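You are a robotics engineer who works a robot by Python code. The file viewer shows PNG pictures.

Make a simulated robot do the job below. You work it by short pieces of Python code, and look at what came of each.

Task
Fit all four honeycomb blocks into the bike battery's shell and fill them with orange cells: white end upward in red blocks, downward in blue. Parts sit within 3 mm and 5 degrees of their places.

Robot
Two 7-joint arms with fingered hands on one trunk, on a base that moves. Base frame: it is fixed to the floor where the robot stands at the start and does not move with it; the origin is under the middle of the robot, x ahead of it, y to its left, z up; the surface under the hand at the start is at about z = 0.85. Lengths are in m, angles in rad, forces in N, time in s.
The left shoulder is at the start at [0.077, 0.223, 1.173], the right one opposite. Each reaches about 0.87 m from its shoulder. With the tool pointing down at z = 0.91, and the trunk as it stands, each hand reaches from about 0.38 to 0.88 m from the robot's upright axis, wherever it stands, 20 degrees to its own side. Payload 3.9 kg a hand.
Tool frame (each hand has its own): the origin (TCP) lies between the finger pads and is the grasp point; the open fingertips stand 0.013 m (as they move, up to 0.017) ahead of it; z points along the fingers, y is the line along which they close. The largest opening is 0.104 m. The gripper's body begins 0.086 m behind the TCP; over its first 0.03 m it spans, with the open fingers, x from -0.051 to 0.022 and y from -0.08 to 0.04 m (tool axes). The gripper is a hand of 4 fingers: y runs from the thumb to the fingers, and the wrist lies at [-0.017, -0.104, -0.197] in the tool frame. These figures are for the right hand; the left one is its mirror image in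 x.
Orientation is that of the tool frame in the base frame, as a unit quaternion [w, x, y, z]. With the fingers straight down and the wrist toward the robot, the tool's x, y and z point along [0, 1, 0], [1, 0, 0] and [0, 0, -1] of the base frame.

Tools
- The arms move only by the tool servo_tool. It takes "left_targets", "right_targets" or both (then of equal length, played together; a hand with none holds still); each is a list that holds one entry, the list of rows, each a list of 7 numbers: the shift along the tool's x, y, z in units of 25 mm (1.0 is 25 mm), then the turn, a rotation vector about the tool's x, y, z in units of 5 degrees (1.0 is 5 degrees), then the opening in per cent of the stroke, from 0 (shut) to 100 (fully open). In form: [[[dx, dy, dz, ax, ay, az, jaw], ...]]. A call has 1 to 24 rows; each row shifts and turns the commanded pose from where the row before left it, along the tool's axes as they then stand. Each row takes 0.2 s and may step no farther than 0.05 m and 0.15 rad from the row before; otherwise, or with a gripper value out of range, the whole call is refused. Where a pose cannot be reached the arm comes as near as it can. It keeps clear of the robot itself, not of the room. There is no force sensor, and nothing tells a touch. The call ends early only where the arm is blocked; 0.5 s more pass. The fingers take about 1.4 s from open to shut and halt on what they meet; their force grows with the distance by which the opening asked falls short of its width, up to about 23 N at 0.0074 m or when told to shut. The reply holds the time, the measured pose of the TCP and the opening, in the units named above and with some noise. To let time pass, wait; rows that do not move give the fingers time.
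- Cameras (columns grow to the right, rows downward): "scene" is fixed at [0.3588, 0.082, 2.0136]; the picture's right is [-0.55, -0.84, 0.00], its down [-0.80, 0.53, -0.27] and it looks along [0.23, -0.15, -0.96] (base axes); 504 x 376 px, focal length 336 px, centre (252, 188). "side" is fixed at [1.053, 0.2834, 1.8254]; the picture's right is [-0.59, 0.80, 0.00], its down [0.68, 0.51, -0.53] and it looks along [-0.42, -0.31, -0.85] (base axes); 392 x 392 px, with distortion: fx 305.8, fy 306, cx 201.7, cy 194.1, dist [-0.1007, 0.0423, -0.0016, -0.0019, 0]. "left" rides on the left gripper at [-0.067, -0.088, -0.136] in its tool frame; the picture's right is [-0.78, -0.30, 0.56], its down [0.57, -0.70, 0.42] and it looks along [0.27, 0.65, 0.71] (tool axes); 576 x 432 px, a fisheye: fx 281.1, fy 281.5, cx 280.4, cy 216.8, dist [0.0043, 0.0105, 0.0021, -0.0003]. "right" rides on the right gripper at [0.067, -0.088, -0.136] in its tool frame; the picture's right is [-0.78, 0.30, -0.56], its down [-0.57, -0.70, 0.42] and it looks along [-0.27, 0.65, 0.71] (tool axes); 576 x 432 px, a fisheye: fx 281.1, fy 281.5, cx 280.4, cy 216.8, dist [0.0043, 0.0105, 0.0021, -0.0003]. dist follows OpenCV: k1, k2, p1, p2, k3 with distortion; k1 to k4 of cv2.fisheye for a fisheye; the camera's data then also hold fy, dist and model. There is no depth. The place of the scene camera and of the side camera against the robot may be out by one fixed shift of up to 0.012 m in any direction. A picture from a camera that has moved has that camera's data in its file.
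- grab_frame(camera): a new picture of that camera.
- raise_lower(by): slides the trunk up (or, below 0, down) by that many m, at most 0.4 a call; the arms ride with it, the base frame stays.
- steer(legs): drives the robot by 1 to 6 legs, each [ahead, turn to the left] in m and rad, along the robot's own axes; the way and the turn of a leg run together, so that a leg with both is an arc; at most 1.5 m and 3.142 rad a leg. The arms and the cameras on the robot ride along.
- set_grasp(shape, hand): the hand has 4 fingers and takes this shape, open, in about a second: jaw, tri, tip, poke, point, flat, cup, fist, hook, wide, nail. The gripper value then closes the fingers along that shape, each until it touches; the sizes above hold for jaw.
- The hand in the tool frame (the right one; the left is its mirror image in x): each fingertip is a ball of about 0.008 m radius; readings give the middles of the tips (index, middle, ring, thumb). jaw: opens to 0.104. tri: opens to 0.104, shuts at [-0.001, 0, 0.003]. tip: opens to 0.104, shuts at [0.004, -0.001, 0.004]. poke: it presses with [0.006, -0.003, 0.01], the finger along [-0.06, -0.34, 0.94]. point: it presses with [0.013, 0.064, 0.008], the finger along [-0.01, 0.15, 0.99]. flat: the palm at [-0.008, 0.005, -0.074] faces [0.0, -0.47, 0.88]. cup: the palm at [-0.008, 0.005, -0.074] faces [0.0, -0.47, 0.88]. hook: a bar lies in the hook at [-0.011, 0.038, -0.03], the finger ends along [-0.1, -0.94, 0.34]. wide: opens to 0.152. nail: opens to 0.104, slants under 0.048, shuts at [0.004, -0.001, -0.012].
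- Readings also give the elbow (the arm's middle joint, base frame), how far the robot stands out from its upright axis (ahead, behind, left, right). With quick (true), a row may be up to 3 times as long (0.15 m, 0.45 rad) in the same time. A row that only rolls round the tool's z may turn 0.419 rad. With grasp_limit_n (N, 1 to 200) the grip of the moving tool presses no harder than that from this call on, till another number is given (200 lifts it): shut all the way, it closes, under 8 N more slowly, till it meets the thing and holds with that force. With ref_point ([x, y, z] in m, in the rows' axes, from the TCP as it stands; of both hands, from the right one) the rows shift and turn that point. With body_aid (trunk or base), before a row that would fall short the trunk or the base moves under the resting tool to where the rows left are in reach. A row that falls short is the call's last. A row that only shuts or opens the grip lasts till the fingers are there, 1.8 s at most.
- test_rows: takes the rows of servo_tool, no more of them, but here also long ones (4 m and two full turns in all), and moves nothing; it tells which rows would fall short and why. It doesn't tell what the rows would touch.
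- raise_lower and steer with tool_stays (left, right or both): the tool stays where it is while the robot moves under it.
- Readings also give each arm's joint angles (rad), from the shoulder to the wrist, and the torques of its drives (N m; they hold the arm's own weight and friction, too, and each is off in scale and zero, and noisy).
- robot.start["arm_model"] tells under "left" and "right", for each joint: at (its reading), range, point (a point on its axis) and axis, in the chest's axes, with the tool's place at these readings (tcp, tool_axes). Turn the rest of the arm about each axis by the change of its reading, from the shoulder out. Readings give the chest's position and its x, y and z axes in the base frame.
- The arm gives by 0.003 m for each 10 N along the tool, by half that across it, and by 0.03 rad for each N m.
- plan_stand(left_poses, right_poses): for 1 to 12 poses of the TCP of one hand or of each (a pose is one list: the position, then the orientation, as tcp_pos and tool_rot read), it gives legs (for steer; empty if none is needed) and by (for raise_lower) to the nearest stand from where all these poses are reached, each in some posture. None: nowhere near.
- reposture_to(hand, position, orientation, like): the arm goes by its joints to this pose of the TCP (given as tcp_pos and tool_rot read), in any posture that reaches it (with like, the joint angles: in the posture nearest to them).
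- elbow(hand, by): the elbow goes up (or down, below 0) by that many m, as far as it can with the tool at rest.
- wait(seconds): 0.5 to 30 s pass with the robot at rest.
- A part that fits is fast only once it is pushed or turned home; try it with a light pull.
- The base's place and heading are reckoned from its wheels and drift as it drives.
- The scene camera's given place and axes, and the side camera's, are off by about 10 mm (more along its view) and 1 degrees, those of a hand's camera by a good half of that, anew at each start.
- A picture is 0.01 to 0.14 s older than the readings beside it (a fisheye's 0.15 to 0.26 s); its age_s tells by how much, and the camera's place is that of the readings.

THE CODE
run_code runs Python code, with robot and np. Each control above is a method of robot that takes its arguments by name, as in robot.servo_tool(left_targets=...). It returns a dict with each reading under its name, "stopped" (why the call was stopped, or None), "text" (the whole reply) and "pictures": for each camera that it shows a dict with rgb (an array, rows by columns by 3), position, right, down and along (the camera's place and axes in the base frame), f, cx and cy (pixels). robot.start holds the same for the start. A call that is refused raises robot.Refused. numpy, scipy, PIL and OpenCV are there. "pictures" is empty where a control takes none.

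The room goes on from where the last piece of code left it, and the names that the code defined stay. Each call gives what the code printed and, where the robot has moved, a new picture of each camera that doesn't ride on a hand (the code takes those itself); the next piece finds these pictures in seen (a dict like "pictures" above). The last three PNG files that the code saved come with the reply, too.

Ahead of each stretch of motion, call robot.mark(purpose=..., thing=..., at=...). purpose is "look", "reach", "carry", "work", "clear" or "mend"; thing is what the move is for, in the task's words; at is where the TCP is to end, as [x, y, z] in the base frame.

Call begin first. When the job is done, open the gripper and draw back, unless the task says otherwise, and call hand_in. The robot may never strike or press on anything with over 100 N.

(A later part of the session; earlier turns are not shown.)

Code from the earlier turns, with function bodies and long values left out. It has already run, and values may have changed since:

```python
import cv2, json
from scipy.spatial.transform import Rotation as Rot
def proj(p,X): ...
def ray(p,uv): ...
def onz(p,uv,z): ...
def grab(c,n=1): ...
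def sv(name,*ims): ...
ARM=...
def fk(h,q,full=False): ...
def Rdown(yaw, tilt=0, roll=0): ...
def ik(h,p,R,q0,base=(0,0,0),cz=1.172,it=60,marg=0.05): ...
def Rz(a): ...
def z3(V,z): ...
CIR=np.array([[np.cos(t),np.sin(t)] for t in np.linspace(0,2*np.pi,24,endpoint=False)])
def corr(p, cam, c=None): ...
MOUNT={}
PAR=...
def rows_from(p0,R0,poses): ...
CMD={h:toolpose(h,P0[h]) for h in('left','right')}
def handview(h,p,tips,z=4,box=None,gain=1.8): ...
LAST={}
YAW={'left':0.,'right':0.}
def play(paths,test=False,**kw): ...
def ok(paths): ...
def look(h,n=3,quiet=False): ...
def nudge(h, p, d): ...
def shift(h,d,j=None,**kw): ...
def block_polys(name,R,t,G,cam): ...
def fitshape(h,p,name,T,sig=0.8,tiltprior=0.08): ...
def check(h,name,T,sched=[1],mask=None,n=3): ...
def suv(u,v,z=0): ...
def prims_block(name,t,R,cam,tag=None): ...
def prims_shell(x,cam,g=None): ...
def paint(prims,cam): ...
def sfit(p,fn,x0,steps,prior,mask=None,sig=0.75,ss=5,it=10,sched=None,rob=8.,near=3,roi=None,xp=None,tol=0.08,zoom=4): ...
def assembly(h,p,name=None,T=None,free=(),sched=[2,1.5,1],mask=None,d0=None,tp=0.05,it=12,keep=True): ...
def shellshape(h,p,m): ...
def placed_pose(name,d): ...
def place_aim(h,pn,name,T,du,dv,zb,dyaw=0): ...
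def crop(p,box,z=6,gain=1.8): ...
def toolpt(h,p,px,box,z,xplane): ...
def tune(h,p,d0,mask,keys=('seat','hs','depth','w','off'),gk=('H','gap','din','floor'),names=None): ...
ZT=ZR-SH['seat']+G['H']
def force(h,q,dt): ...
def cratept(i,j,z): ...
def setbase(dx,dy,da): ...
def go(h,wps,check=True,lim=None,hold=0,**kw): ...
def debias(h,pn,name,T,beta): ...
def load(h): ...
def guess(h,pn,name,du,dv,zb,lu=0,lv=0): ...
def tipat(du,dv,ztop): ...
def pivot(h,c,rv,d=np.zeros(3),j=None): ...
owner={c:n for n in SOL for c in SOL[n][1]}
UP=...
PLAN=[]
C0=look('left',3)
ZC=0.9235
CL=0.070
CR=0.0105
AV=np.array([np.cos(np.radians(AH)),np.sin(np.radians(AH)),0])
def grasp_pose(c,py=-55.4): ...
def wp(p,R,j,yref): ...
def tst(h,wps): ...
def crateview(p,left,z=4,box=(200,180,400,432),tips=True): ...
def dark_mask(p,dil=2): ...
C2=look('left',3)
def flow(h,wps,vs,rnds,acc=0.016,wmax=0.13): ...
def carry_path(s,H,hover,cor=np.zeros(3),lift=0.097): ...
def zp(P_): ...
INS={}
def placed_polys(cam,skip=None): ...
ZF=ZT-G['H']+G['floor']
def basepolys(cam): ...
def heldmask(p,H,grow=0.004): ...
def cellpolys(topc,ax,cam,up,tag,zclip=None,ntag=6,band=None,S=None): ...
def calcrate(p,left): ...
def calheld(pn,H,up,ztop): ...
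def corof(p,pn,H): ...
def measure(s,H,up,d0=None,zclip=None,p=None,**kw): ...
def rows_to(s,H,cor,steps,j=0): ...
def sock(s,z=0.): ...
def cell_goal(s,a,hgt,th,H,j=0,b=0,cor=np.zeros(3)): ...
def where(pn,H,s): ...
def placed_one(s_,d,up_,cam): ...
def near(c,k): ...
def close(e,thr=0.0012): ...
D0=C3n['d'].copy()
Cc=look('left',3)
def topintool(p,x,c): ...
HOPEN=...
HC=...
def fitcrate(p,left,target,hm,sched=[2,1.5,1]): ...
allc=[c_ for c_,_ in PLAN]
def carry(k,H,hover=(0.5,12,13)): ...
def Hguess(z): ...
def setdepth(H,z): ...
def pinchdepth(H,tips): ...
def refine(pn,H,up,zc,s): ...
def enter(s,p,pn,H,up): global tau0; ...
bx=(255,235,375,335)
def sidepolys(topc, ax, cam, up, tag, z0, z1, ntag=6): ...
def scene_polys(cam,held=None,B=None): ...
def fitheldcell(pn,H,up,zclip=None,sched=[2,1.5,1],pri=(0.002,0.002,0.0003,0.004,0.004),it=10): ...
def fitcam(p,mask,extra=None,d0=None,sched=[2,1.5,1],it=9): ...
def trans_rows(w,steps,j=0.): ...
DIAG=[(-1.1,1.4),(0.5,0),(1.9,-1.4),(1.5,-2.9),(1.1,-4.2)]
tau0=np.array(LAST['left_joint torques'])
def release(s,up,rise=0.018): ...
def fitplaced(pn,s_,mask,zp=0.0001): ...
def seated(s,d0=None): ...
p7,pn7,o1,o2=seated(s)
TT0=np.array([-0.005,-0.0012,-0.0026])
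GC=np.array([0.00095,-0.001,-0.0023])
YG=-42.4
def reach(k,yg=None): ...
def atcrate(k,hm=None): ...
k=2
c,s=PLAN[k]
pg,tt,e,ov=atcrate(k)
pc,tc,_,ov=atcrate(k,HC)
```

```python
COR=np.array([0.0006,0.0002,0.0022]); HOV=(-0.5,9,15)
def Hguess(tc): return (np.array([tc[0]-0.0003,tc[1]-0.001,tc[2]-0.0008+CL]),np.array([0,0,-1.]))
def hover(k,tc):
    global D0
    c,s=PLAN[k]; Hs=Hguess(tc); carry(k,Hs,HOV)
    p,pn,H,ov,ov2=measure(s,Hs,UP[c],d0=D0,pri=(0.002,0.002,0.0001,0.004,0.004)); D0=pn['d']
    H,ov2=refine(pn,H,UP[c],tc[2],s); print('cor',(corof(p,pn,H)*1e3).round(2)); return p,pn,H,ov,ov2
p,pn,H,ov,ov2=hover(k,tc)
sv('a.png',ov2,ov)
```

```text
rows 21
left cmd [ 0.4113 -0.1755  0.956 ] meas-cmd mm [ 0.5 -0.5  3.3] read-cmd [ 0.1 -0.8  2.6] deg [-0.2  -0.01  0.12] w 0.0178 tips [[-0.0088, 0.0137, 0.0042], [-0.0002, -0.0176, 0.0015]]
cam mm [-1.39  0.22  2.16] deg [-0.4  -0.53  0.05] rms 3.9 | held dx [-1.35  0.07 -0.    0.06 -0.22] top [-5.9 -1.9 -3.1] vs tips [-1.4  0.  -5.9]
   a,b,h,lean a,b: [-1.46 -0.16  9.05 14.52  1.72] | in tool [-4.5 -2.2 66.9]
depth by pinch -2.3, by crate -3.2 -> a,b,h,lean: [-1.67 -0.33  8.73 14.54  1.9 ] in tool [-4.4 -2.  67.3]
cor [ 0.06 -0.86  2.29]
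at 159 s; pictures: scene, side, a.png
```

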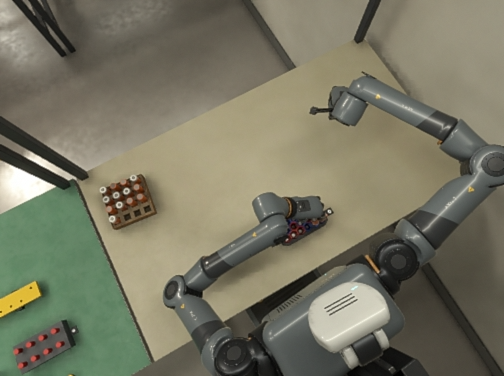

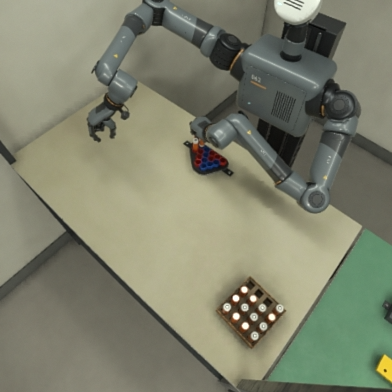

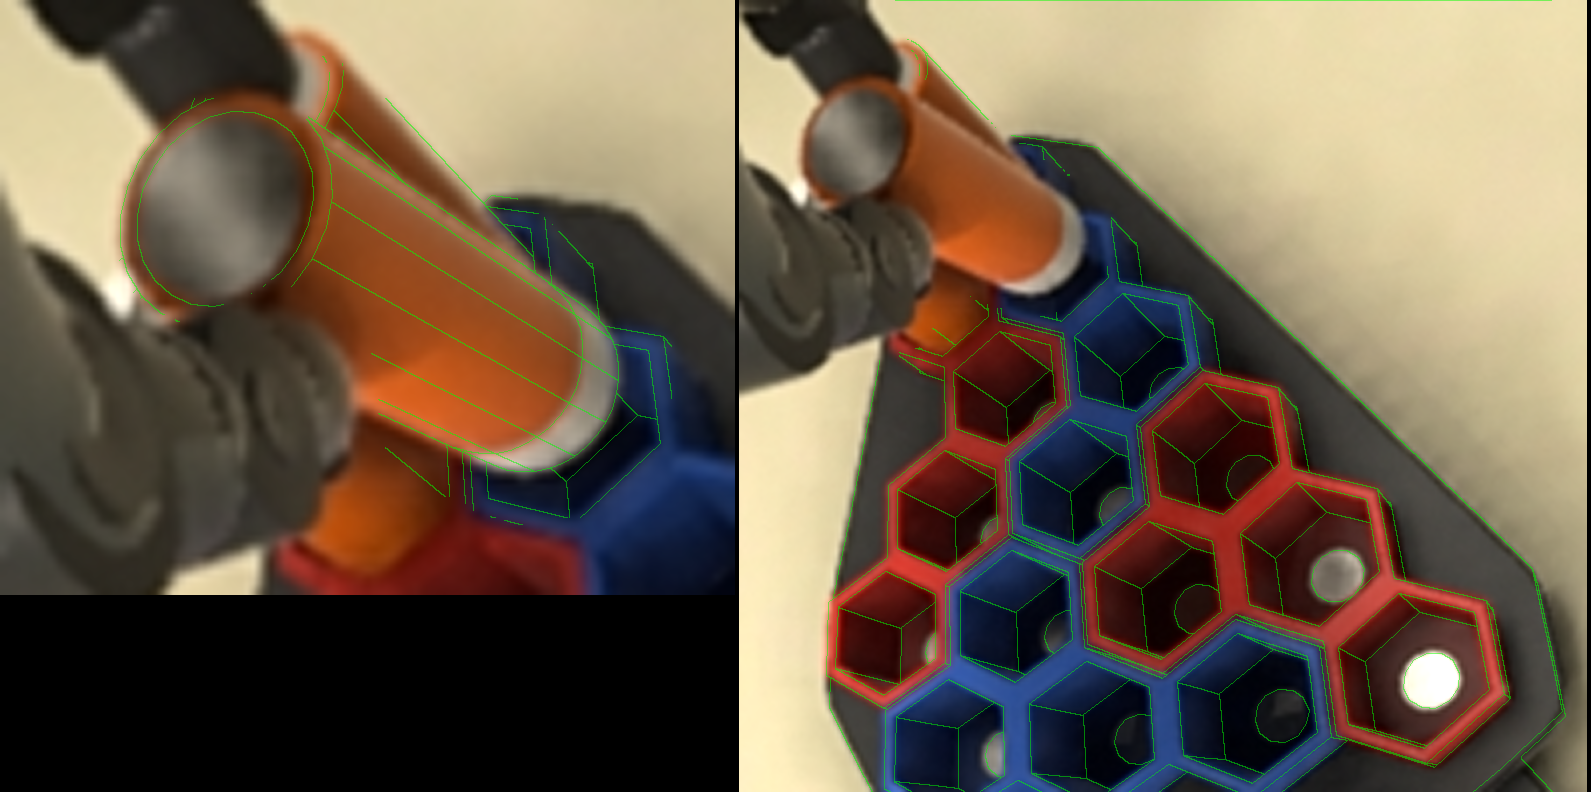

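```python
def enter(s,p,pn,H,up):
    global tau0
    w=where(pn,H,s); assert abs(w[0])<4.5 and abs(w[1])<3.5 and 5<w[2]<14
    pth=trans_rows(w,[((w[0]-2.6)/3,(w[2]*0.55+1.4*0.45)),(-1.3,3.0)]+DIAG); ok({'left':pth}); tau0=np.array(LAST['left_joint torques'])
    play({'left':pth+[pth[-1]]}); F=load('left'); print('load',F.round(1))
    p2,pn2,H2,ov,ov2=measure(s,H,up,d0=pn['d'],pri=(0.002,0.002,0.0001,0.002,0.002))
    slip=np.linalg.norm((H2[0]+H2[1]*CL-H[0]-H[1]*CL)[:2]); w2=where(pn2,H,s); print('slip of top',round(slip*1e3,2),'rigid a,b,h',w2.round(2))
    return p2,pn2,H2,ov2,(F[2]<3 and slip<0.0008 and w2[2]<-2.8)
p2,pn2,H2,ov2,good=enter(s,p,pn,H,UP[c]); print(good)
sv('a.png',ov2,crop(p2,bx,6,1.6))
```

```text
load [-0.5 -0.   1.3]
left cmd [ 0.4126 -0.173   0.9431] meas-cmd mm [-1.2 -0.2  2.4] read-cmd [ 0.1 -1.4  1.8] deg [-0.18 -0.13  0.16] w 0.0177 tips [[-0.0088, 0.0137, 0.0042], [-0.0002, -0.0176, 0.0015]]
cam mm [-1.56  0.58  1.84] deg [-0.37 -0.66  0.05] rms 4.0 | held dx [ 0.19  0.15  0.02 -0.41  0.96] top [-5.8 -1.7 -2.7] vs tips [-1.3  0.3 -5.6]
   a,b,h,lean a,b: [ 0.54  0.28 -4.41 15.21  1.66] | in tool [-4.8 -1.1 67.3]
slip of top 0.24 rigid a,b,h [ 1.55  0.1  -4.65 14.44  1.99]
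True
at 161 s; pictures: scene, side, a.png
```

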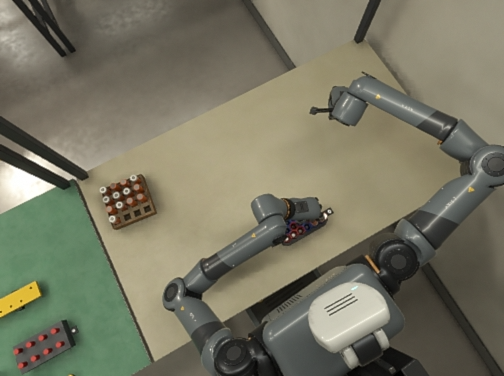

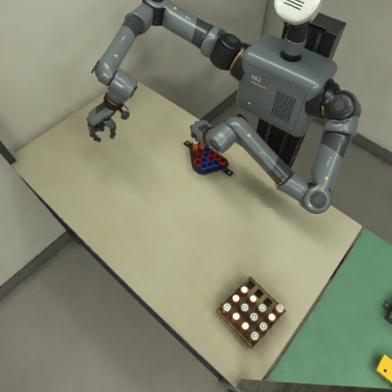

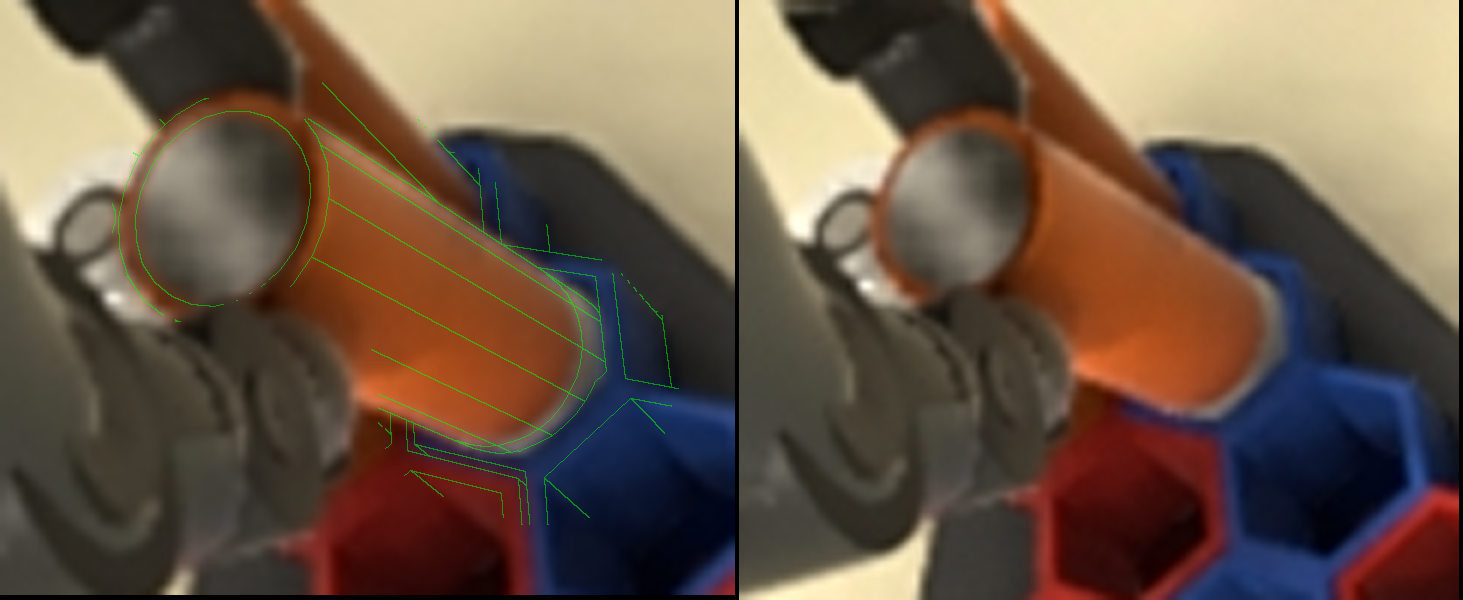

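```python
def finish(s,p2,pn2,H,up,depth=None):
    cor=corof(p2,pn2,H); zt=(H[0]+H[1]*CL)[2]*1e3; dp=depth or float(np.clip(12.2+zt,7.5,10.5))
    pth=rows_to(s,H,cor,[(1.2,-4.9,12.5),(1.0,-5.8,8),(0.8,-5.8-(dp-5.8)*0.45,3.5),(0.6,-dp+0.4,0.8),(0.6,-dp,0.5)]); ok({'left':pth})
    play({'left':pth}); F=load('left'); print('depth',round(dp,1),'load',F.round(1)); assert F[2]<4.5
    release(s,up); r=seated(s,d0=None); return r
p7,pn7,o1,o2=finish(s,p2,pn2,H,UP[c])
sv('a.png',o2,o1)
```

```text
depth 9.5 load [ 0.3 -0.9 -0.5]
left cmd [ 0.404  -0.188   0.9582] meas-cmd mm [0.9 1.5 2.6] read-cmd [1.6 0.7 0.8] deg [-0.39  0.17 -0.2 ] w 0.031 tips [[-0.0088, 0.0225, 0.0043], [0.0001, -0.0244, 0.0041]]
cam [0.53 0.87 0.88] [ 0.1  -0.16  0.39]
placed (4, 0) top off mm [-0.31 -0.57 -0.06] lean deg 0.6 rms 4.4
at 164 s; pictures: scene, side, a.png
```

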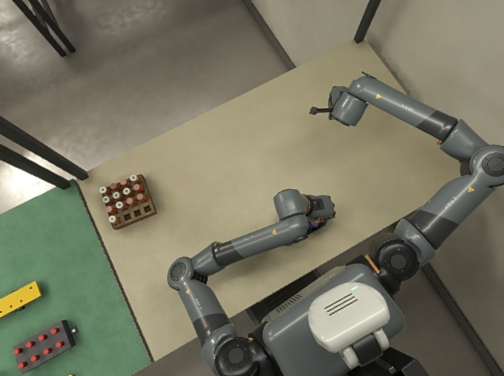

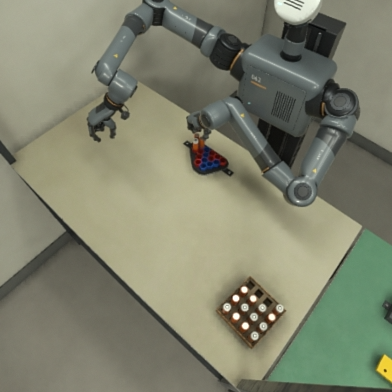

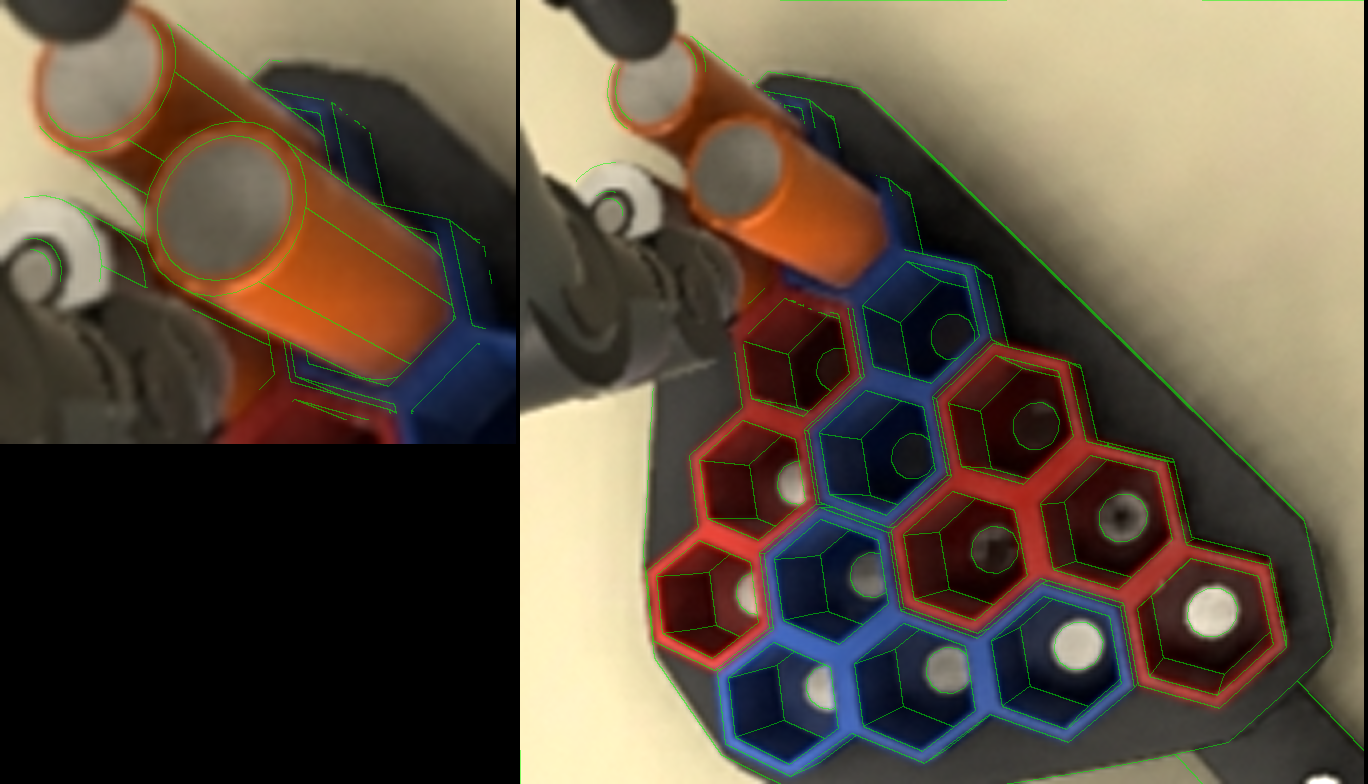

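```python
GC=np.array([0.0012,-0.0003,-0.0014]); COR=np.array([0.0004,-0.0002,0.0023])
def whiteup(p,tt):
    t,R=p['tool']; q=corr(p,'left'); tp=t+R@tt; e1=q['position']-tp; e1[2]=0; e1/=np.linalg.norm(e1); e2=np.cross([0,0,1.],e1)
    uv=proj(q,np.array([tp+CR*(np.cos(a)*e1+np.sin(a)*e2)-[0,0,z] for a in (0.3,0.6,0.9) for z in (0.004,0.007)])); col=np.array([p['rgb'][int(round(v)),int(round(u))] for u,v in uv]).mean(0)
    return int(col[2]>0.6*col[0]),col.round()
LOG={}
def pick(k,yg=None):
    c,s=PLAN[k]; reach(k,yg); pg,tt,e,ov=atcrate(k); u,col=whiteup(pg,tt); print('white up?',u,col,'wanted',int(owner[s].startswith('red')))
    LOG[k]=dict(pg=pg,og=ov,e=e); assert u==UP[c]==int(owner[s].startswith('red')) and np.linalg.norm(e)<0.005
    close(e*0.85); pc,tc,_,ov=atcrate(k,HC); LOG[k].update(pc=pc,tc=tc,oc=ov); assert np.abs(tc-[-0.0043,-0.001,-0.0026]).max()<0.0025
    return tc
def place(k,tc):
    c,s=PLAN[k]; p,pn,H,ov,ov2=hover(k,tc); LOG[k].update(p=p,pn=pn,H=H,oh=ov2,ocam=ov)
    p2,pn2,H2,oe,good=enter(s,p,pn,H,UP[c]); LOG[k].update(p2=p2,pn2=pn2,H2=H2,oe=oe)
    if not good: sv('a.png',ov2,oe); print('NOT IN'); return False
    p7,pn7,o1,o2=finish(s,p2,pn2,H,UP[c]); LOG[k].update(p7=p7,pn7=pn7)
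    r=lambda im,f:cv2.resize(im,None,fx=f,fy=f,interpolation=cv2.INTER_AREA)
    sv('a.png',r(LOG[k]['og'],0.6),np.vstack([r(ov2,0.55),r(oe,0.55)]),r(o1,0.8)); return True
k=3; tc=pick(k); place(k,tc)
```

```text
rows 20
left cmd [0.7802 0.374  0.9223] meas-cmd mm [ 1.3  0.6 -0.7] read-cmd [ 1.8  0.8 -2.3] deg [ 0.09 -0.21 -0.02] w 0.0309 tips [[-0.0088, 0.0225, 0.0043], [0.0001, -0.0244, 0.0041]]
crate fit mm [ 2.57  1.23 -2.62] deg [-0.12  0.07  0.01] cell [ 0.01 -0.21] rms 4.6 | top in tool [-7.  -1.1 -3.8]
hand off its aim mm [ 1.25  1.54 -1.17] tool [-1.98  0.12 -1.17]
white up? 1 [127. 119.  99.] wanted 1
closed w 0.02 [[-0.0082, 0.0144, 0.0034], [0.0016, -0.0173, 0.0027]]
left cmd [0.7792 0.3727 0.9233] meas-cmd mm [ 0.5 -1.3 -1.4] read-cmd [ 1.9 -0.6 -2.1] deg [ 0.1  -0.38 -0.02] w 0.02 tips [[-0.0082, 0.0144, 0.0034], [0.0016, -0.0173, 0.0027]]
crate fit mm [ 1.25  0.6  -1.43] deg [0.11 0.18 0.02] cell [0.47 0.28] rms 4.6 | top in tool [-3.4 -0.2 -1.8]
hand off its aim mm [-1.78 -0.5   0.79] tool [1.56 0.98 0.79]
rows 21
left cmd [ 0.4358 -0.1624  0.9563] meas-cmd mm [ 0.9 -0.2 -0.4] read-cmd [ 0.  -1.5 -1.3] deg [ 0.01 -0.05 -0.01] w 0.0004 tips [[-0.0063, 0.0031, 0.0032], [0.0017, -0.0057, 0.0022]]
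cam mm [-0.27 -0.52  0.1 ] deg [-0.29 -0.45  0.18] rms 4.0 | held dx [-1.5   0.45 -0.02  1.43  2.58] top [-5.2 -0.8 -2.6] vs tips [-2.9  0.5 -5.3]
   a,b,h,lean a,b: [-3.12 -3.31  7.53 16.08  3.31] | in tool [-2.3  1.4 67.3]
depth by pinch -3.4, by crate -2.7 -> a,b,h,lean: [-3.4  -3.53  8.09 16.44  3.7 ] in tool [-2.2  1.8 66.8]
cor [ 1.16 -1.41  0.17]
Traceback (most recent call last):
  File "code129", line 19, in <module>
    k=3; tc=pick(k); place(k,tc)
                     ~~~~~^^^^^^
  File "code129", line 14, in place
    p2,pn2,H2,oe,good=enter(s,p,pn,H,UP[c]); LOG[k].update(p2=p2,pn2=pn2,H2=H2,oe=oe)
                      ~~~~~^^^^^^^^^^^^^^^^
  File "code127", line 3, in enter
    w=where(pn,H,s); assert abs(w[0])<4.5 and abs(w[1])<3.5 and 5<w[2]<14
                            ^^^^^^^^^^^^^^^^^^^^^^^^^^^^^^^^^^^^^^^^^^^^^
AssertionError
at 175 s; pictures: scene, side
```

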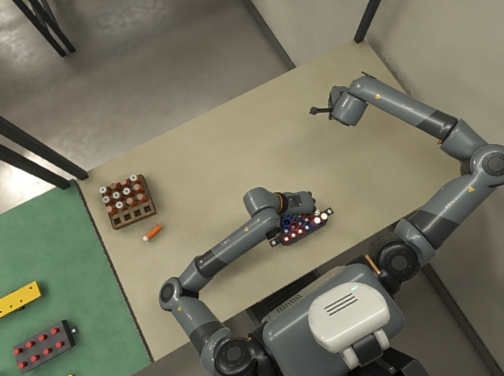

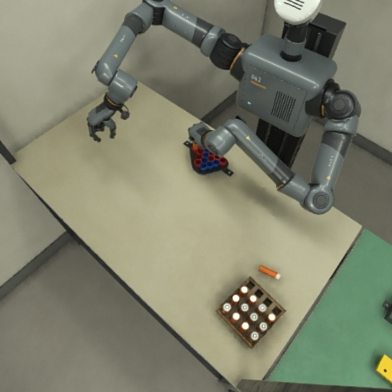

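```python
S=grab('scene',3); Sd=grab('side',3)
sv('a.png',crop(S,(80,160,200,270),7,1.1),crop(Sd,(205,245,315,355),7,1.1))
sv('b.png',crop(LOG[3]['pg'],bx,6,1.5),crop(LOG[3]['pc'],bx,6,1.5))
sv('c.png',crop(C2,bx,4,1.5),crop(Cc,bx,4,1.5),crop(pc,bx,4,1.5))
print(robot.grab_frame(camera='scene')['text'])
```

```text
taken
at 175 s; pictures: a.png, b.png, c.png
```

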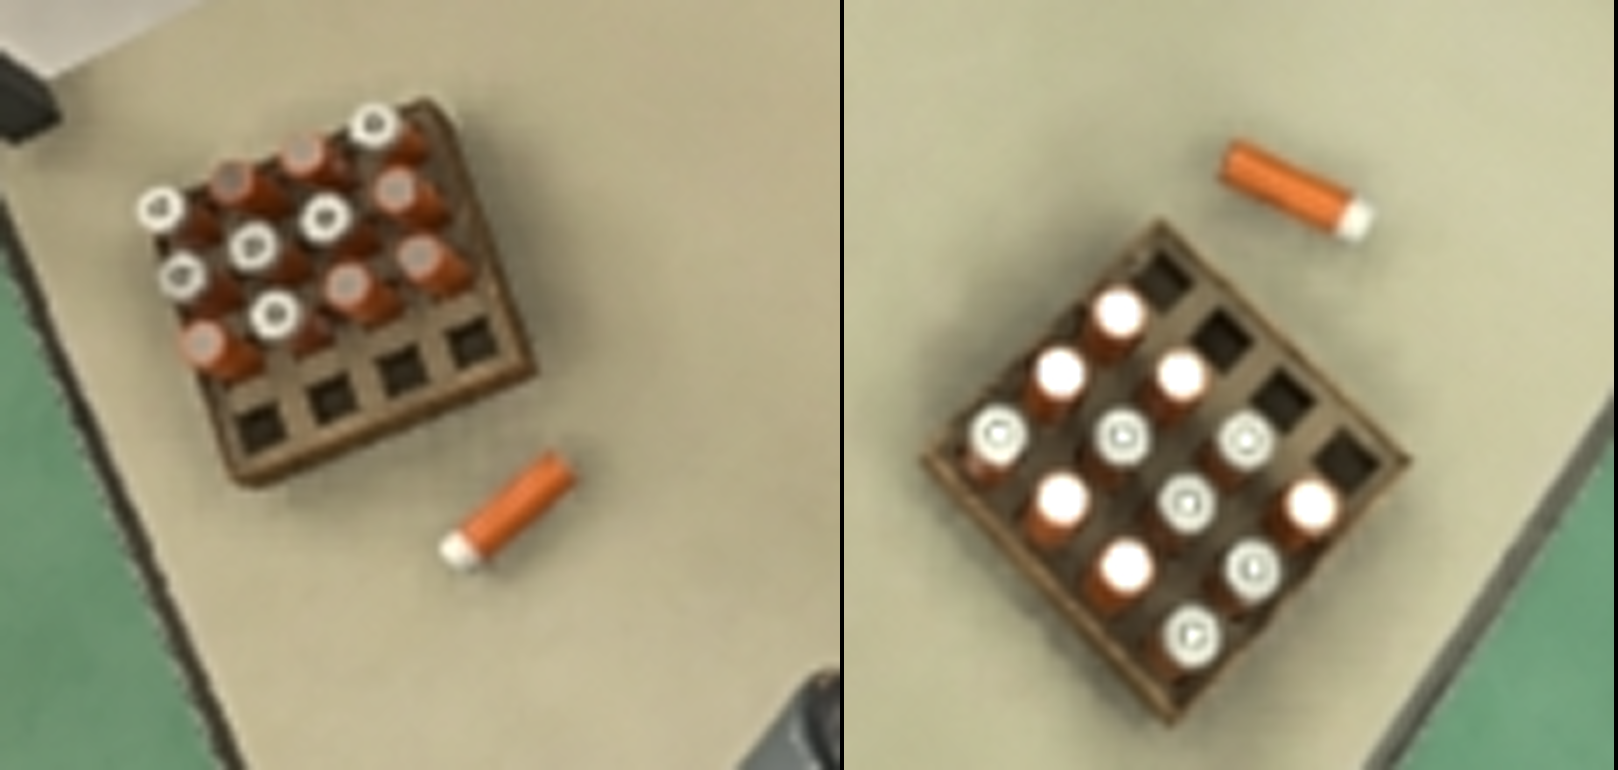

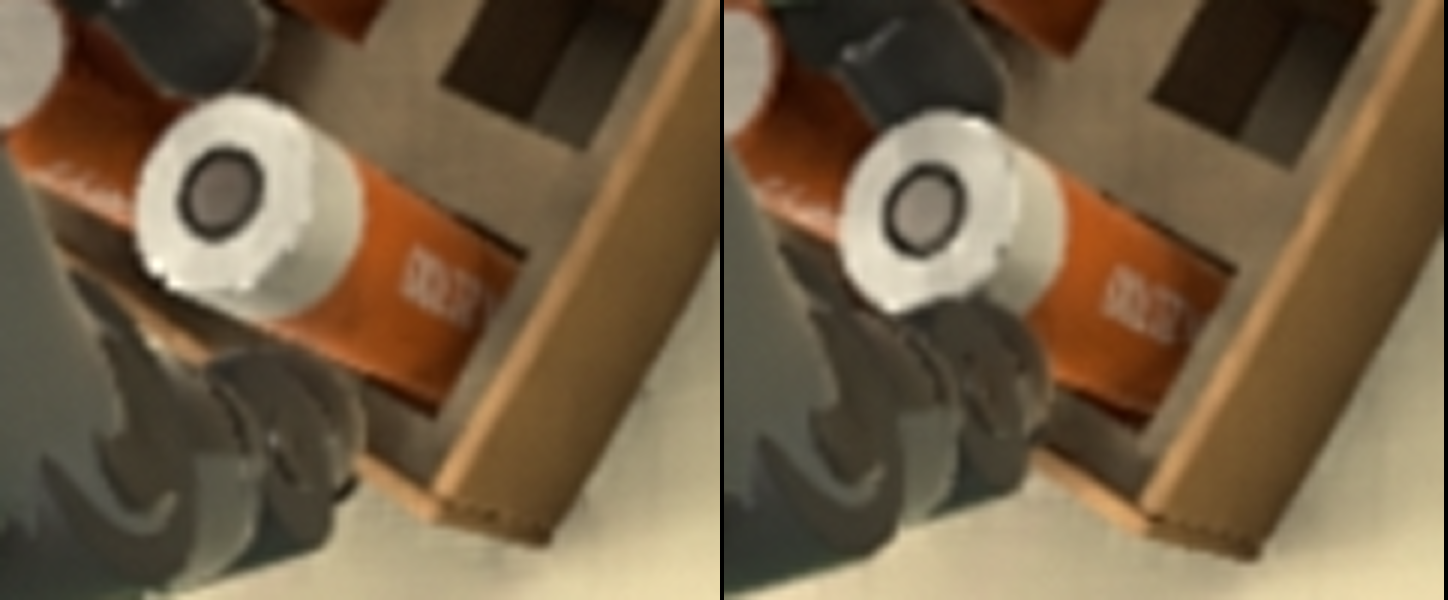

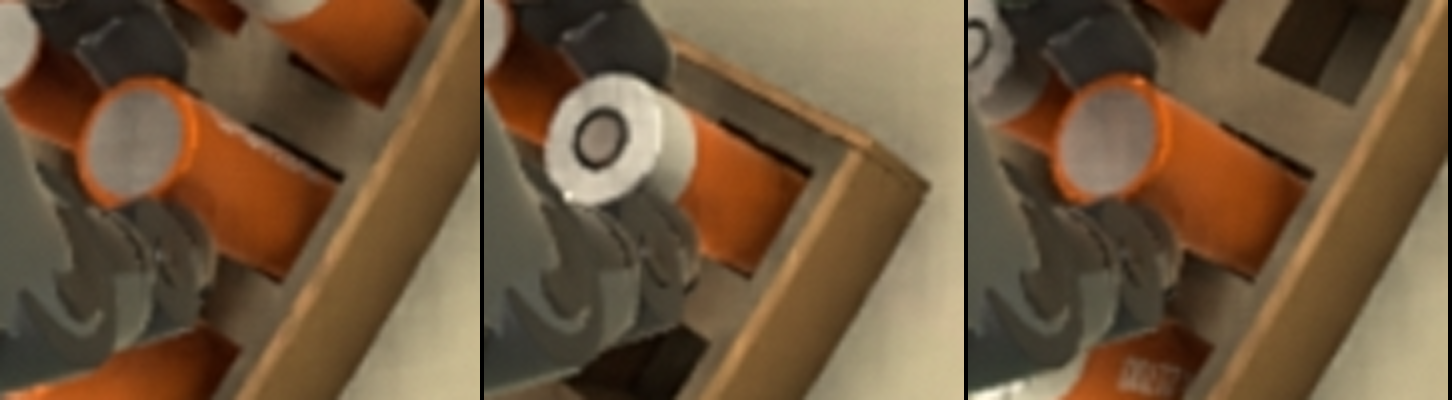

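```python
ZTB=PAR['g'][0]
def lyingpolys(x,cam):
    ax=np.array([np.cos(x[2]),np.sin(x[2]),0]); c0=np.array([x[0],x[1],ZTB+CR]); tp=c0+ax*CL/2
    if (cam-tp)@ax>0: return cellpolys(tp,ax,cam,1,'h',ntag=3)
    L=cellpolys(c0-ax*CL/2,-ax,cam,0,'h',ntag=3)
    return L if (cam-(c0-ax*CL/2))@ax<0 else L[:-2]
out={}
for nm,P_,e in (('scene',S,[(145,238.9),(160.7,226.9)]),('side',Sd,[(205+1368/7-844/7,245+224/7),(205+1228/7-844/7,245+158/7)])):
    q=corr(P_,nm); E=onz(q,np.array(e)-0.43,ZTB+CR); x0=np.r_[E.mean(0)[:2],np.arctan2(*(E[0]-E[1])[1::-1])]
    x,cov,rms,ov=sfit(P_,lambda x:(q,lyingpolys(x,q['position'])),x0,[5e-4,5e-4,0.02],[0.005,0.005,0.1],sched=[1],ss=8,zoom=10); out[nm]=ov
    # the same camera's error on the crate's cells nearby
    def fn(d):
        L=[]
        for c_ in sorted(allc[4:],key=lambda c:-np.linalg.norm((cratept(*c,0)-q['position'])[:2])): L+=cellpolys(cratept(*c_,ZC)+np.r_[d,0],np.array([0,0,1.]),q['position'],UP[c_],'c%d%d'%c_,zclip=ZC-0.03,ntag=1)
        return q,L
    d,_,_,o2=sfit(P_,fn,np.zeros(2),[5e-4]*2,[0.005]*2,sched=[1],ss=8)
    print(nm,x[:2].round(4),np.degrees(x[2]).round(1),'crate off',(d*1e3).round(1),'->',(x[:2]-d).round(4)); out[nm+'x']=np.r_[x[:2]-d,x[2]]
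XL=(out['scenex']+out['sidex'])/2
# where the curled middle finger ends, from the hand camera
q=corr(C0,'left'); t,R=C0['tool']
for px in [(247,225),(243,217),(246,240),(232,208)]:
    r_=R.T@ray(q,[px])[0]; o_=R.T@(q['position']-t); print(px,[(o_+r_*(xx-o_[0])/r_[0]).round(3).tolist() for xx in (0.003,0.011)])
print('post',onz(corr(S,'scene'),[(86,177),(70,185)],ZTB).round(3), 'crate corner',cratept(-0.72,1.3,0),cratept(-0.72,3.72,0))
sv('a.png',out['scene'],out['side'],crop(Sd,(70,80,140,150),8,1.3),crop(C0,(180,150,320,290),4,2.5))
```

```text
scene [0.679  0.2929] 98.8 crate off [-0.2  0.2] -> [0.6791 0.2927]
side [0.6796 0.293 ] 99.0 crate off [-0.   0.1] -> [0.6796 0.2929]
(247, 225) [[0.003, 0.031, -0.022], [0.011, 0.045, -0.008]]
(243, 217) [[0.003, 0.037, -0.024], [0.011, 0.052, -0.01]]
(246, 240) [[0.003, 0.016, -0.028], [0.011, 0.028, -0.015]]
(232, 208) [[0.003, 0.039, -0.034], [0.011, 0.054, -0.021]]
post [[0.993 0.397 0.852]
 [0.998 0.459 0.852]] crate corner [0.74319 0.32951 0.     ] [0.72742 0.24383 0.     ]
at 175 s; pictures: a.png
```

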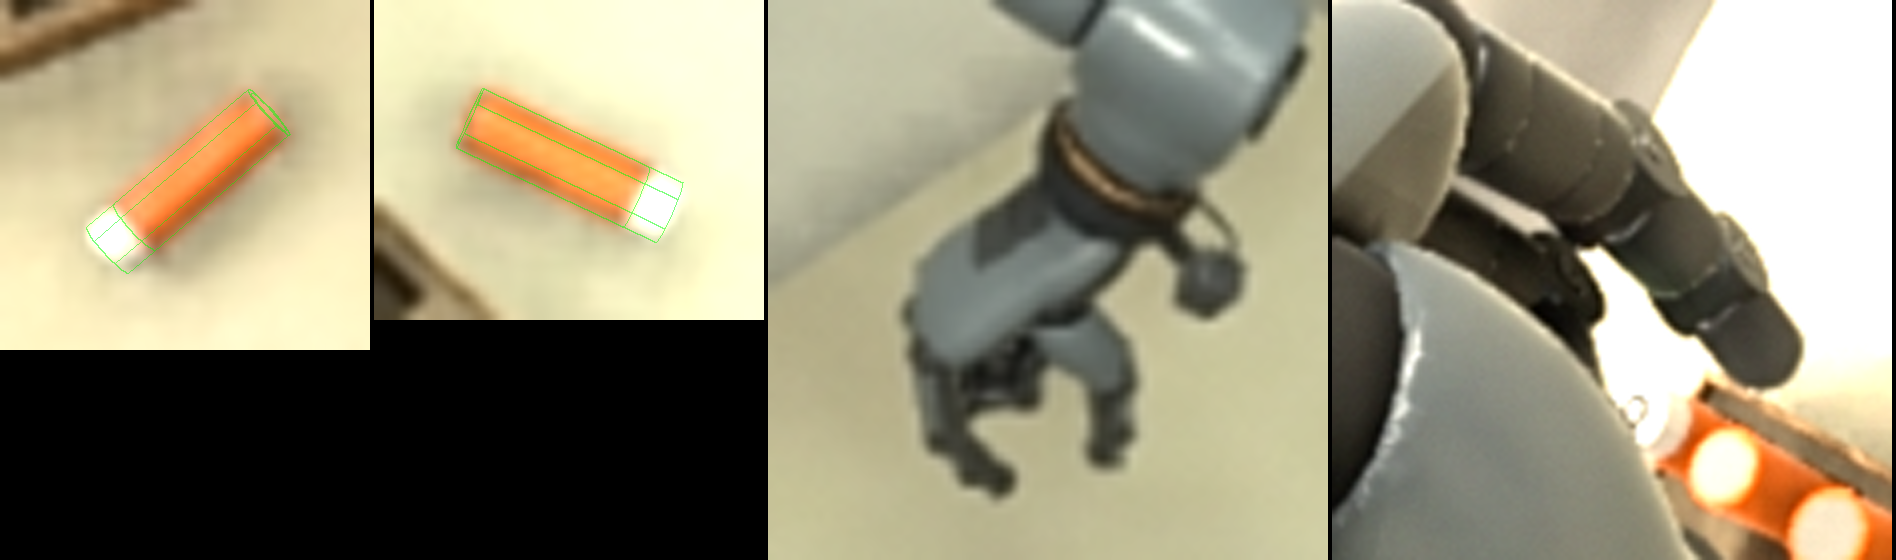

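```python
WV=np.array([np.cos(XL[2]),np.sin(XL[2]),0]); NV=np.cross(WV,[0,0,1.]); C_L=np.r_[XL[:2],ZTB+CR]; TP=np.array([-0.0047,-0.0013,0.003])
YL=np.degrees(XL[2])-90+12.6
def rollpose(mid,phi,yaw_off=0,y0=None):
    R=Rz(np.radians(yaw_off))@Rot.from_rotvec(-NV*np.radians(phi)).as_matrix()@Rdown(YL); return mid-R@TP,R
def standup(mid0,phi0,bot_edge,angs,yaw_end=0):
    out=[]
    for a in angs:
        dR=Rz(np.radians(yaw_end*a/90))@Rot.from_rotvec(NV*np.radians(a)).as_matrix(); p,R=rollpose(mid0,phi0); out.append((bot_edge+dR@(p-bot_edge),dR@R))
    return out
mid0=C_L+WV*(CL/2-0.009); be=C_L-WV*CL/2-[0,0,CR]
for phi0,ye in ((30,0),(30,-30),(30,-60),(35,0)):
    ps=[rollpose(mid0+[0,0,0.1],phi0),rollpose(mid0,phi0)]+standup(mid0,phi0,be,[15,30,45,60,75,90],ye)
    t=robot.test_rows(left_targets=[rows_from(*CMD['left'],[(CMD['left'][0]+[0.05,0.1,0.05],Rdown(-80),30)]+[(p,R,30) for p,R in ps])])['text']; print(phi0,ye,t.split('left fingertips')[0])
    q=np.array([0.641,0.955,-0.269,1.751,1.281,-1.384,-0.171])
    for p,R in ps:
        q,o_=ik('left',p,R,q,base=(0.13,0,0),cz=1.174); pts=fk('left',q,True)[2]+[0.13,0,1.174]; print('  ',o_,q.round(2),'elbow',pts[3].round(2),'wrist',pts[5].round(2),'cam',(p+R@MOUNT['left'][0]).round(3))
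print(ARM['left']['rng'])
```

```text
30 0 every row is in reach

   True [ 0.02  0.95  0.09  2.15  0.97 -1.27  0.99] elbow [0.23 0.46 1.01] wrist [0.56 0.4  1.14] cam [0.605 0.308 1.122]
   True [-0.07  0.85 -0.04  2.04  0.82 -1.07  0.91] elbow [0.21 0.44 0.98] wrist [0.56 0.4  1.04] cam [0.605 0.308 1.022]
   True [ 0.03  0.92 -0.18  2.11  0.59 -1.25  1.03] elbow [0.24 0.45 1.  ] wrist [0.56 0.35 1.07] cam [0.612 0.262 1.032]
   True [ 0.19  0.96 -0.37  2.13  0.42 -1.46  1.08] elbow [0.28 0.45 1.01] wrist [0.57 0.29 1.09] cam [0.619 0.216 1.03 ]
   True [ 0.38  0.96 -0.6   2.1   0.27 -1.67  1.09] elbow [0.32 0.44 1.02] wrist [0.58 0.22 1.09] cam [0.626 0.171 1.016]
   True [ 0.57  0.89 -0.83  2.02  0.13 -1.87  1.05] elbow [0.36 0.42 1.03] wrist [0.59 0.16 1.08] cam [0.633 0.132 0.99 ]
   True [ 0.48  0.52 -0.73  1.8  -0.39 -1.95  0.66] elbow [0.36 0.34 0.96] wrist [0.6  0.11 1.05] cam [0.637 0.1   0.955]
   True [ 0.5   0.37 -0.77  1.59 -0.68 -1.95  0.5 ] elbow [0.37 0.29 0.94] wrist [0.61 0.06 1.01] cam [0.641 0.079 0.913]
30 -30 every row is in reach

   True [ 0.02  0.95  0.09  2.15  0.97 -1.27  0.99] elbow [0.23 0.46 1.01] wrist [0.56 0.4  1.14] cam [0.605 0.308 1.122]
   True [-0.07  0.85 -0.04  2.04  0.82 -1.07  0.91] elbow [0.21 0.44 0.98] wrist [0.56 0.4  1.04] cam [0.605 0.308 1.022]
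   True [ 0.05  0.94 -0.17  2.08  0.67 -1.21  0.92] elbow [0.24 0.45 1.  ] wrist [0.57 0.36 1.07] cam [0.613 0.269 1.032]
   True [ 0.18  0.99 -0.34  2.11  0.52 -1.34  0.91] elbow [0.27 0.46 1.02] wrist [0.58 0.31 1.09] cam [0.613 0.228 1.03 ]
   True [ 0.32  1.02 -0.54  2.13  0.34 -1.45  0.87] elbow [0.3  0.46 1.03] wrist [0.58 0.25 1.09] cam [0.606 0.189 1.016]
   True [ 0.43  1.01 -0.74  2.13  0.13 -1.55  0.82] elbow [0.33 0.45 1.03] wrist [0.57 0.2  1.08] cam [0.592 0.157 0.99 ]
   True [ 0.52  0.98 -0.95  2.12 -0.11 -1.63  0.76] elbow [0.34 0.44 1.03] wrist [0.55 0.16 1.05] cam [0.575 0.135 0.955]
   True [ 0.57  0.95 -1.15  2.07 -0.36 -1.68  0.71] elbow [0.36 0.43 1.03] wrist [0.52 0.12 1.01] cam [0.557 0.125 0.913]
30 -60 every row is in reach

   True [ 0.02  0.95  0.09  2.15  0.97 -1.27  0.99] elbow [0.23 0.46 1.01] wrist [0.56 0.4  1.14] cam [0.605 0.308 1.122]
   True [-0.07  0.85 -0.04  2.04  0.82 -1.07  0.91] elbow [0.21 0.44 0.98] wrist [0.56 0.4  1.04] cam [0.605 0.308 1.022]
   True [ 0.07  0.95 -0.17  2.04  0.76 -1.18  0.82] elbow [0.25 0.46 1.01] wrist [0.58 0.37 1.07] cam [0.614 0.275 1.032]
   True [ 0.19  1.02 -0.32  2.07  0.64 -1.24  0.72] elbow [0.27 0.46 1.02] wrist [0.59 0.32 1.09] cam [0.609 0.241 1.03 ]
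   True [ 0.27  1.06 -0.47  2.13  0.46 -1.25  0.62] elbow [0.29 0.46 1.04] wrist [0.58 0.28 1.09] cam [0.591 0.212 1.016]
   True [ 0.28  1.09 -0.6   2.19  0.21 -1.21  0.54] elbow [0.29 0.47 1.04] wrist [0.55 0.24 1.08] cam [0.563 0.195 0.99 ]
   True [ 0.22  1.13 -0.71  2.23 -0.11 -1.1   0.5 ] elbow [0.27 0.47 1.04] wrist [0.52 0.22 1.05] cam [0.533 0.193 0.955]
   True [ 0.11  1.16 -0.76  2.21 -0.52 -0.93  0.54] elbow [0.24 0.48 1.04] wrist [0.48 0.22 1.01] cam [0.508 0.207 0.913]
35 0 every row is in reach

   True [-0.01  0.92  0.13  2.13  1.03 -1.23  0.97] elbow [0.23 0.46 1.  ] wrist [0.55 0.41 1.13] cam [0.603 0.322 1.121]
   True [-0.09  0.82 -0.    2.02  0.91 -1.04  0.87] elbow [0.21 0.43 0.98] wrist [0.55 0.41 1.03] cam [0.603 0.322 1.021]
   True [-0.    0.9  -0.13  2.1   0.67 -1.2   1.  ] elbow [0.23 0.45 0.99] wrist [0.56 0.36 1.07] cam [0.61  0.276 1.035]
   True [ 0.14  0.96 -0.31  2.13  0.48 -1.4   1.08] elbow [0.26 0.45 1.01] wrist [0.57 0.3  1.09] cam [0.617 0.228 1.036]
   True [ 0.34  0.96 -0.53  2.12  0.32 -1.62  1.1 ] elbow [0.31 0.45 1.02] wrist [0.58 0.24 1.1 ] cam [0.625 0.181 1.025]
   True [ 0.53  0.91 -0.77  2.06  0.18 -1.82  1.08] elbow [0.35 0.43 1.03] wrist [0.59 0.18 1.09] cam [0.631 0.139 1.002]
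   True [ 0.89  0.97 -1.22  1.99  0.3  -1.96  1.23] elbow [0.41 0.41 1.09] wrist [0.6  0.12 1.07] cam [0.637 0.105 0.968]
   True [ 1.49  0.84 -1.92  1.92  0.71 -1.95  1.53] elbow [0.48 0.35 1.2 ] wrist [0.61 0.07 1.03] cam [0.641 0.08  0.927]
[[-1.15192  2.96706]
 [-0.40143  2.56563]
 [-2.56563  2.56563]
 [ 0.03491  2.51327]
 [-2.86234  2.86234]
 [-2.00713  2.00713]
 [-3.00197  3.00197]]
at 175 s; pictures: scene, side
```

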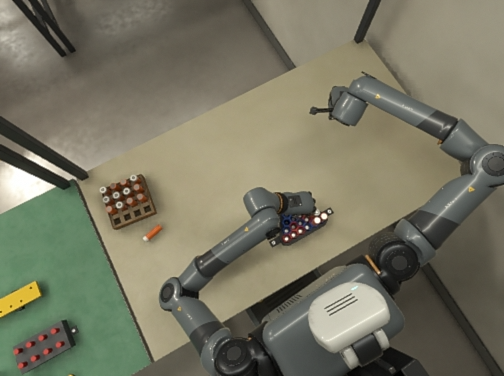

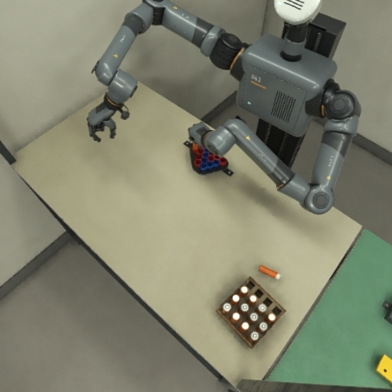

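```python
PH0=30; GE=np.array([0.0012,0.0,-0.0012])
pg_,Rg_=rollpose(mid0,PH0); p=CMD['left'][0]
w1=(p+AV*0.05+[0,0,0.035],YAW['left']+8,12,Rot.from_matrix(Rdown(YAW['left']).T@CMD['left'][1]).as_rotvec()*0.8)
w3=wp(pg_-GE+[0,0,0.004],Rg_,32,20); w2=(w3[0]+[-0.005,0,0.075],w3[1]-4,32,w3[3])
pth=flow('left',[w1,w2,w3],[0.04,0.047,0.022],[(0.025,0.05),(0.05,0.035)],wmax=0.145); print(len(pth)); ok({'left':pth})
robot.mark(purpose='mend',thing='fallen orange cell, to stand it up again',at=pg_.tolist())
play({'left':pth+[pth[-1]]*2})
M1=look('left',4); print(LAST['text'].split('right_tcp')[0])
im=handview('left',M1,M1['tips'][[0,3]],z=2,gain=1.2).copy(); q=corr(M1,'left')
for V,l in lyingpolys(XL,q['position']): cv2.polylines(im,[np.round(((proj(q,V)+.5)*2-.5)*16).astype(np.int32)],True,(0,255,255),1,cv2.LINE_AA,4)
sv('a.png',im)
```

```text
26
left cmd [0.6735 0.3242 0.8676] meas-cmd mm [-0.2 -0.9  0.3] read-cmd [ 0.8 -0.7 -1. ] deg [ 0.04 -0.37 -0.12] w 0.0319 tips [[-0.0097, 0.0233, 0.0043], [0.0008, -0.0247, 0.002]]
t: 181.2
left_tcp_pos: [0.6743, 0.3235, 0.8666]
left_tool_rot: [0.179, 0.542, 0.799, -0.191]
left_grip_width: 0.0319
left_shape: tip
left_fingertips: [[-0.0097, 0.0233, 0.0043], [0.0104, -0.0042, -0.0469], [0.0291, -0.007, -0.0544], [0.0008, -0.0247, 0.002]]
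left_joint angles: [-0.089, 0.995, -0.093, 2.058, 0.874, -0.974, 1.014]
left_joint torques: [7.08, 10.7, 9.01, 2.98, -0.76, 0.41, 0.13]
left_elbow: [0.2098, 0.465, 1.0142]
at 181 s; pictures: scene, side, a.png
```

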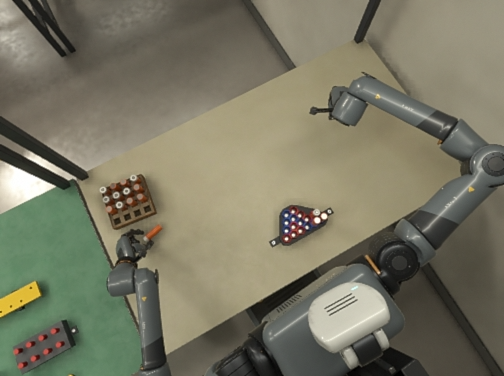

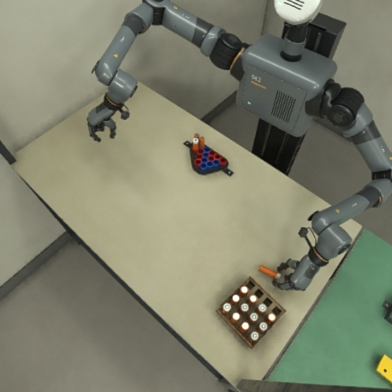

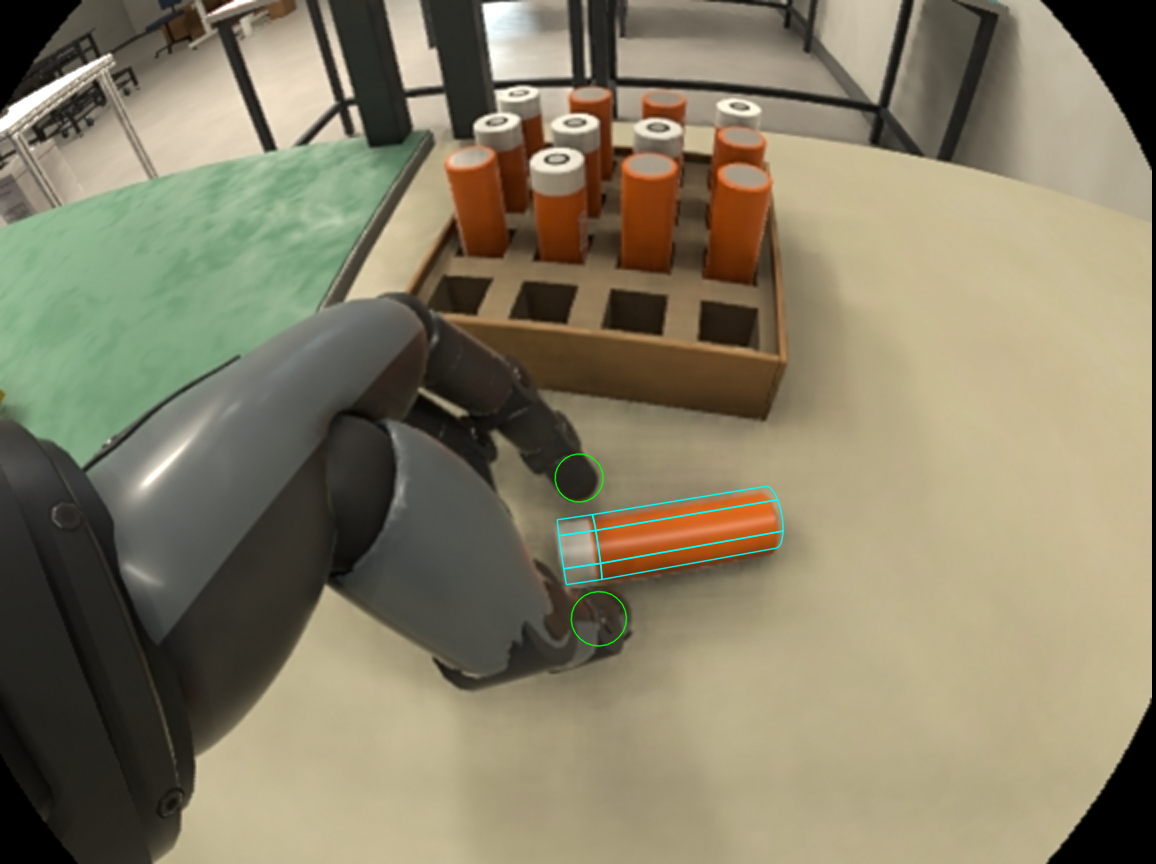

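```python
def fitlying(p,XL0,hm):
    left=allc[4:]
    def fn(x):
        q=corr(nudge('left',p,x[:6]),'left'); cam=q['position']; L=[]
        for c in sorted(left,key=lambda c:-np.linalg.norm((cratept(*c,0)-cam)[:2])): L+=cellpolys(cratept(*c,ZC),np.array([0,0,1.]),cam,UP[c],'c%d%d'%c,zclip=ZC-0.03,ntag=2)
        return q,L+lyingpolys(x[6:],cam)
    q=corr(p,'left'); keep=np.zeros((432,576),np.uint8)
    for c in left: cv2.fillConvexPoly(keep,cv2.convexHull(np.round(proj(q,np.vstack([cratept(*c,z)+z3(CIR*0.0135,0) for z in (ZC+0.003,ZC-0.018)]))).astype(np.int32)),1)
    keep[225:310,265:405]=1
    x,cov,rms,ov=sfit(p,fn,np.r_[GE,0,0,0,XL0],[2.5e-4]*3+[0.002]*3+[2.5e-4,2.5e-4,0.01],[0.001]*3+[0.002]*3+[0.001,0.001,0.03],mask=keep*hm,sched=[2,1.5,1],it=10,ss=4,zoom=3)
    print('cam',(x[:3]*1e3).round(2),np.degrees(x[3:6]).round(2),'cell',x[6:8].round(4),np.degrees(x[8]).round(2),'sd',(np.sqrt(np.diag(cov))*1e3).round(2))
    pn=nudge('left',p,x[:6]); pn['d']=x[:6]; t,R=pn['tool']; w=np.array([np.cos(x[8]),np.sin(x[8]),0]); n=np.cross(w,[0,0,1.]); we=np.r_[x[6:8],ZTB+CR]+w*CL/2
    for nm,f in (('index',p['tips'][0]),('thumb',p['tips'][3]),('mid',TP)): v=t+R@f-we; print(nm,'along,across,height',(np.array([v@w,v@n,v[2]])*1e3).round(1))
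    return pn,x[6:],ov
M1n,XL1,ov=fitlying(M1,XL,HOPEN)
sv('a.png',ov)
```

```text
cam [ 1.19 -0.05 -1.12] [-0.3  -0.05 -0.05] cell [0.6783 0.2934] 98.34 sd [0.08 0.08 0.08 0.41 0.36 0.36 0.07 0.09 1.75]
index along,across,height [-10.3  25.7   3. ]
thumb along,across,height [ -9.8 -23.4   5.1]
mid along,across,height [-10.3   0.6   4.3]
at 181 s; pictures: a.png
```

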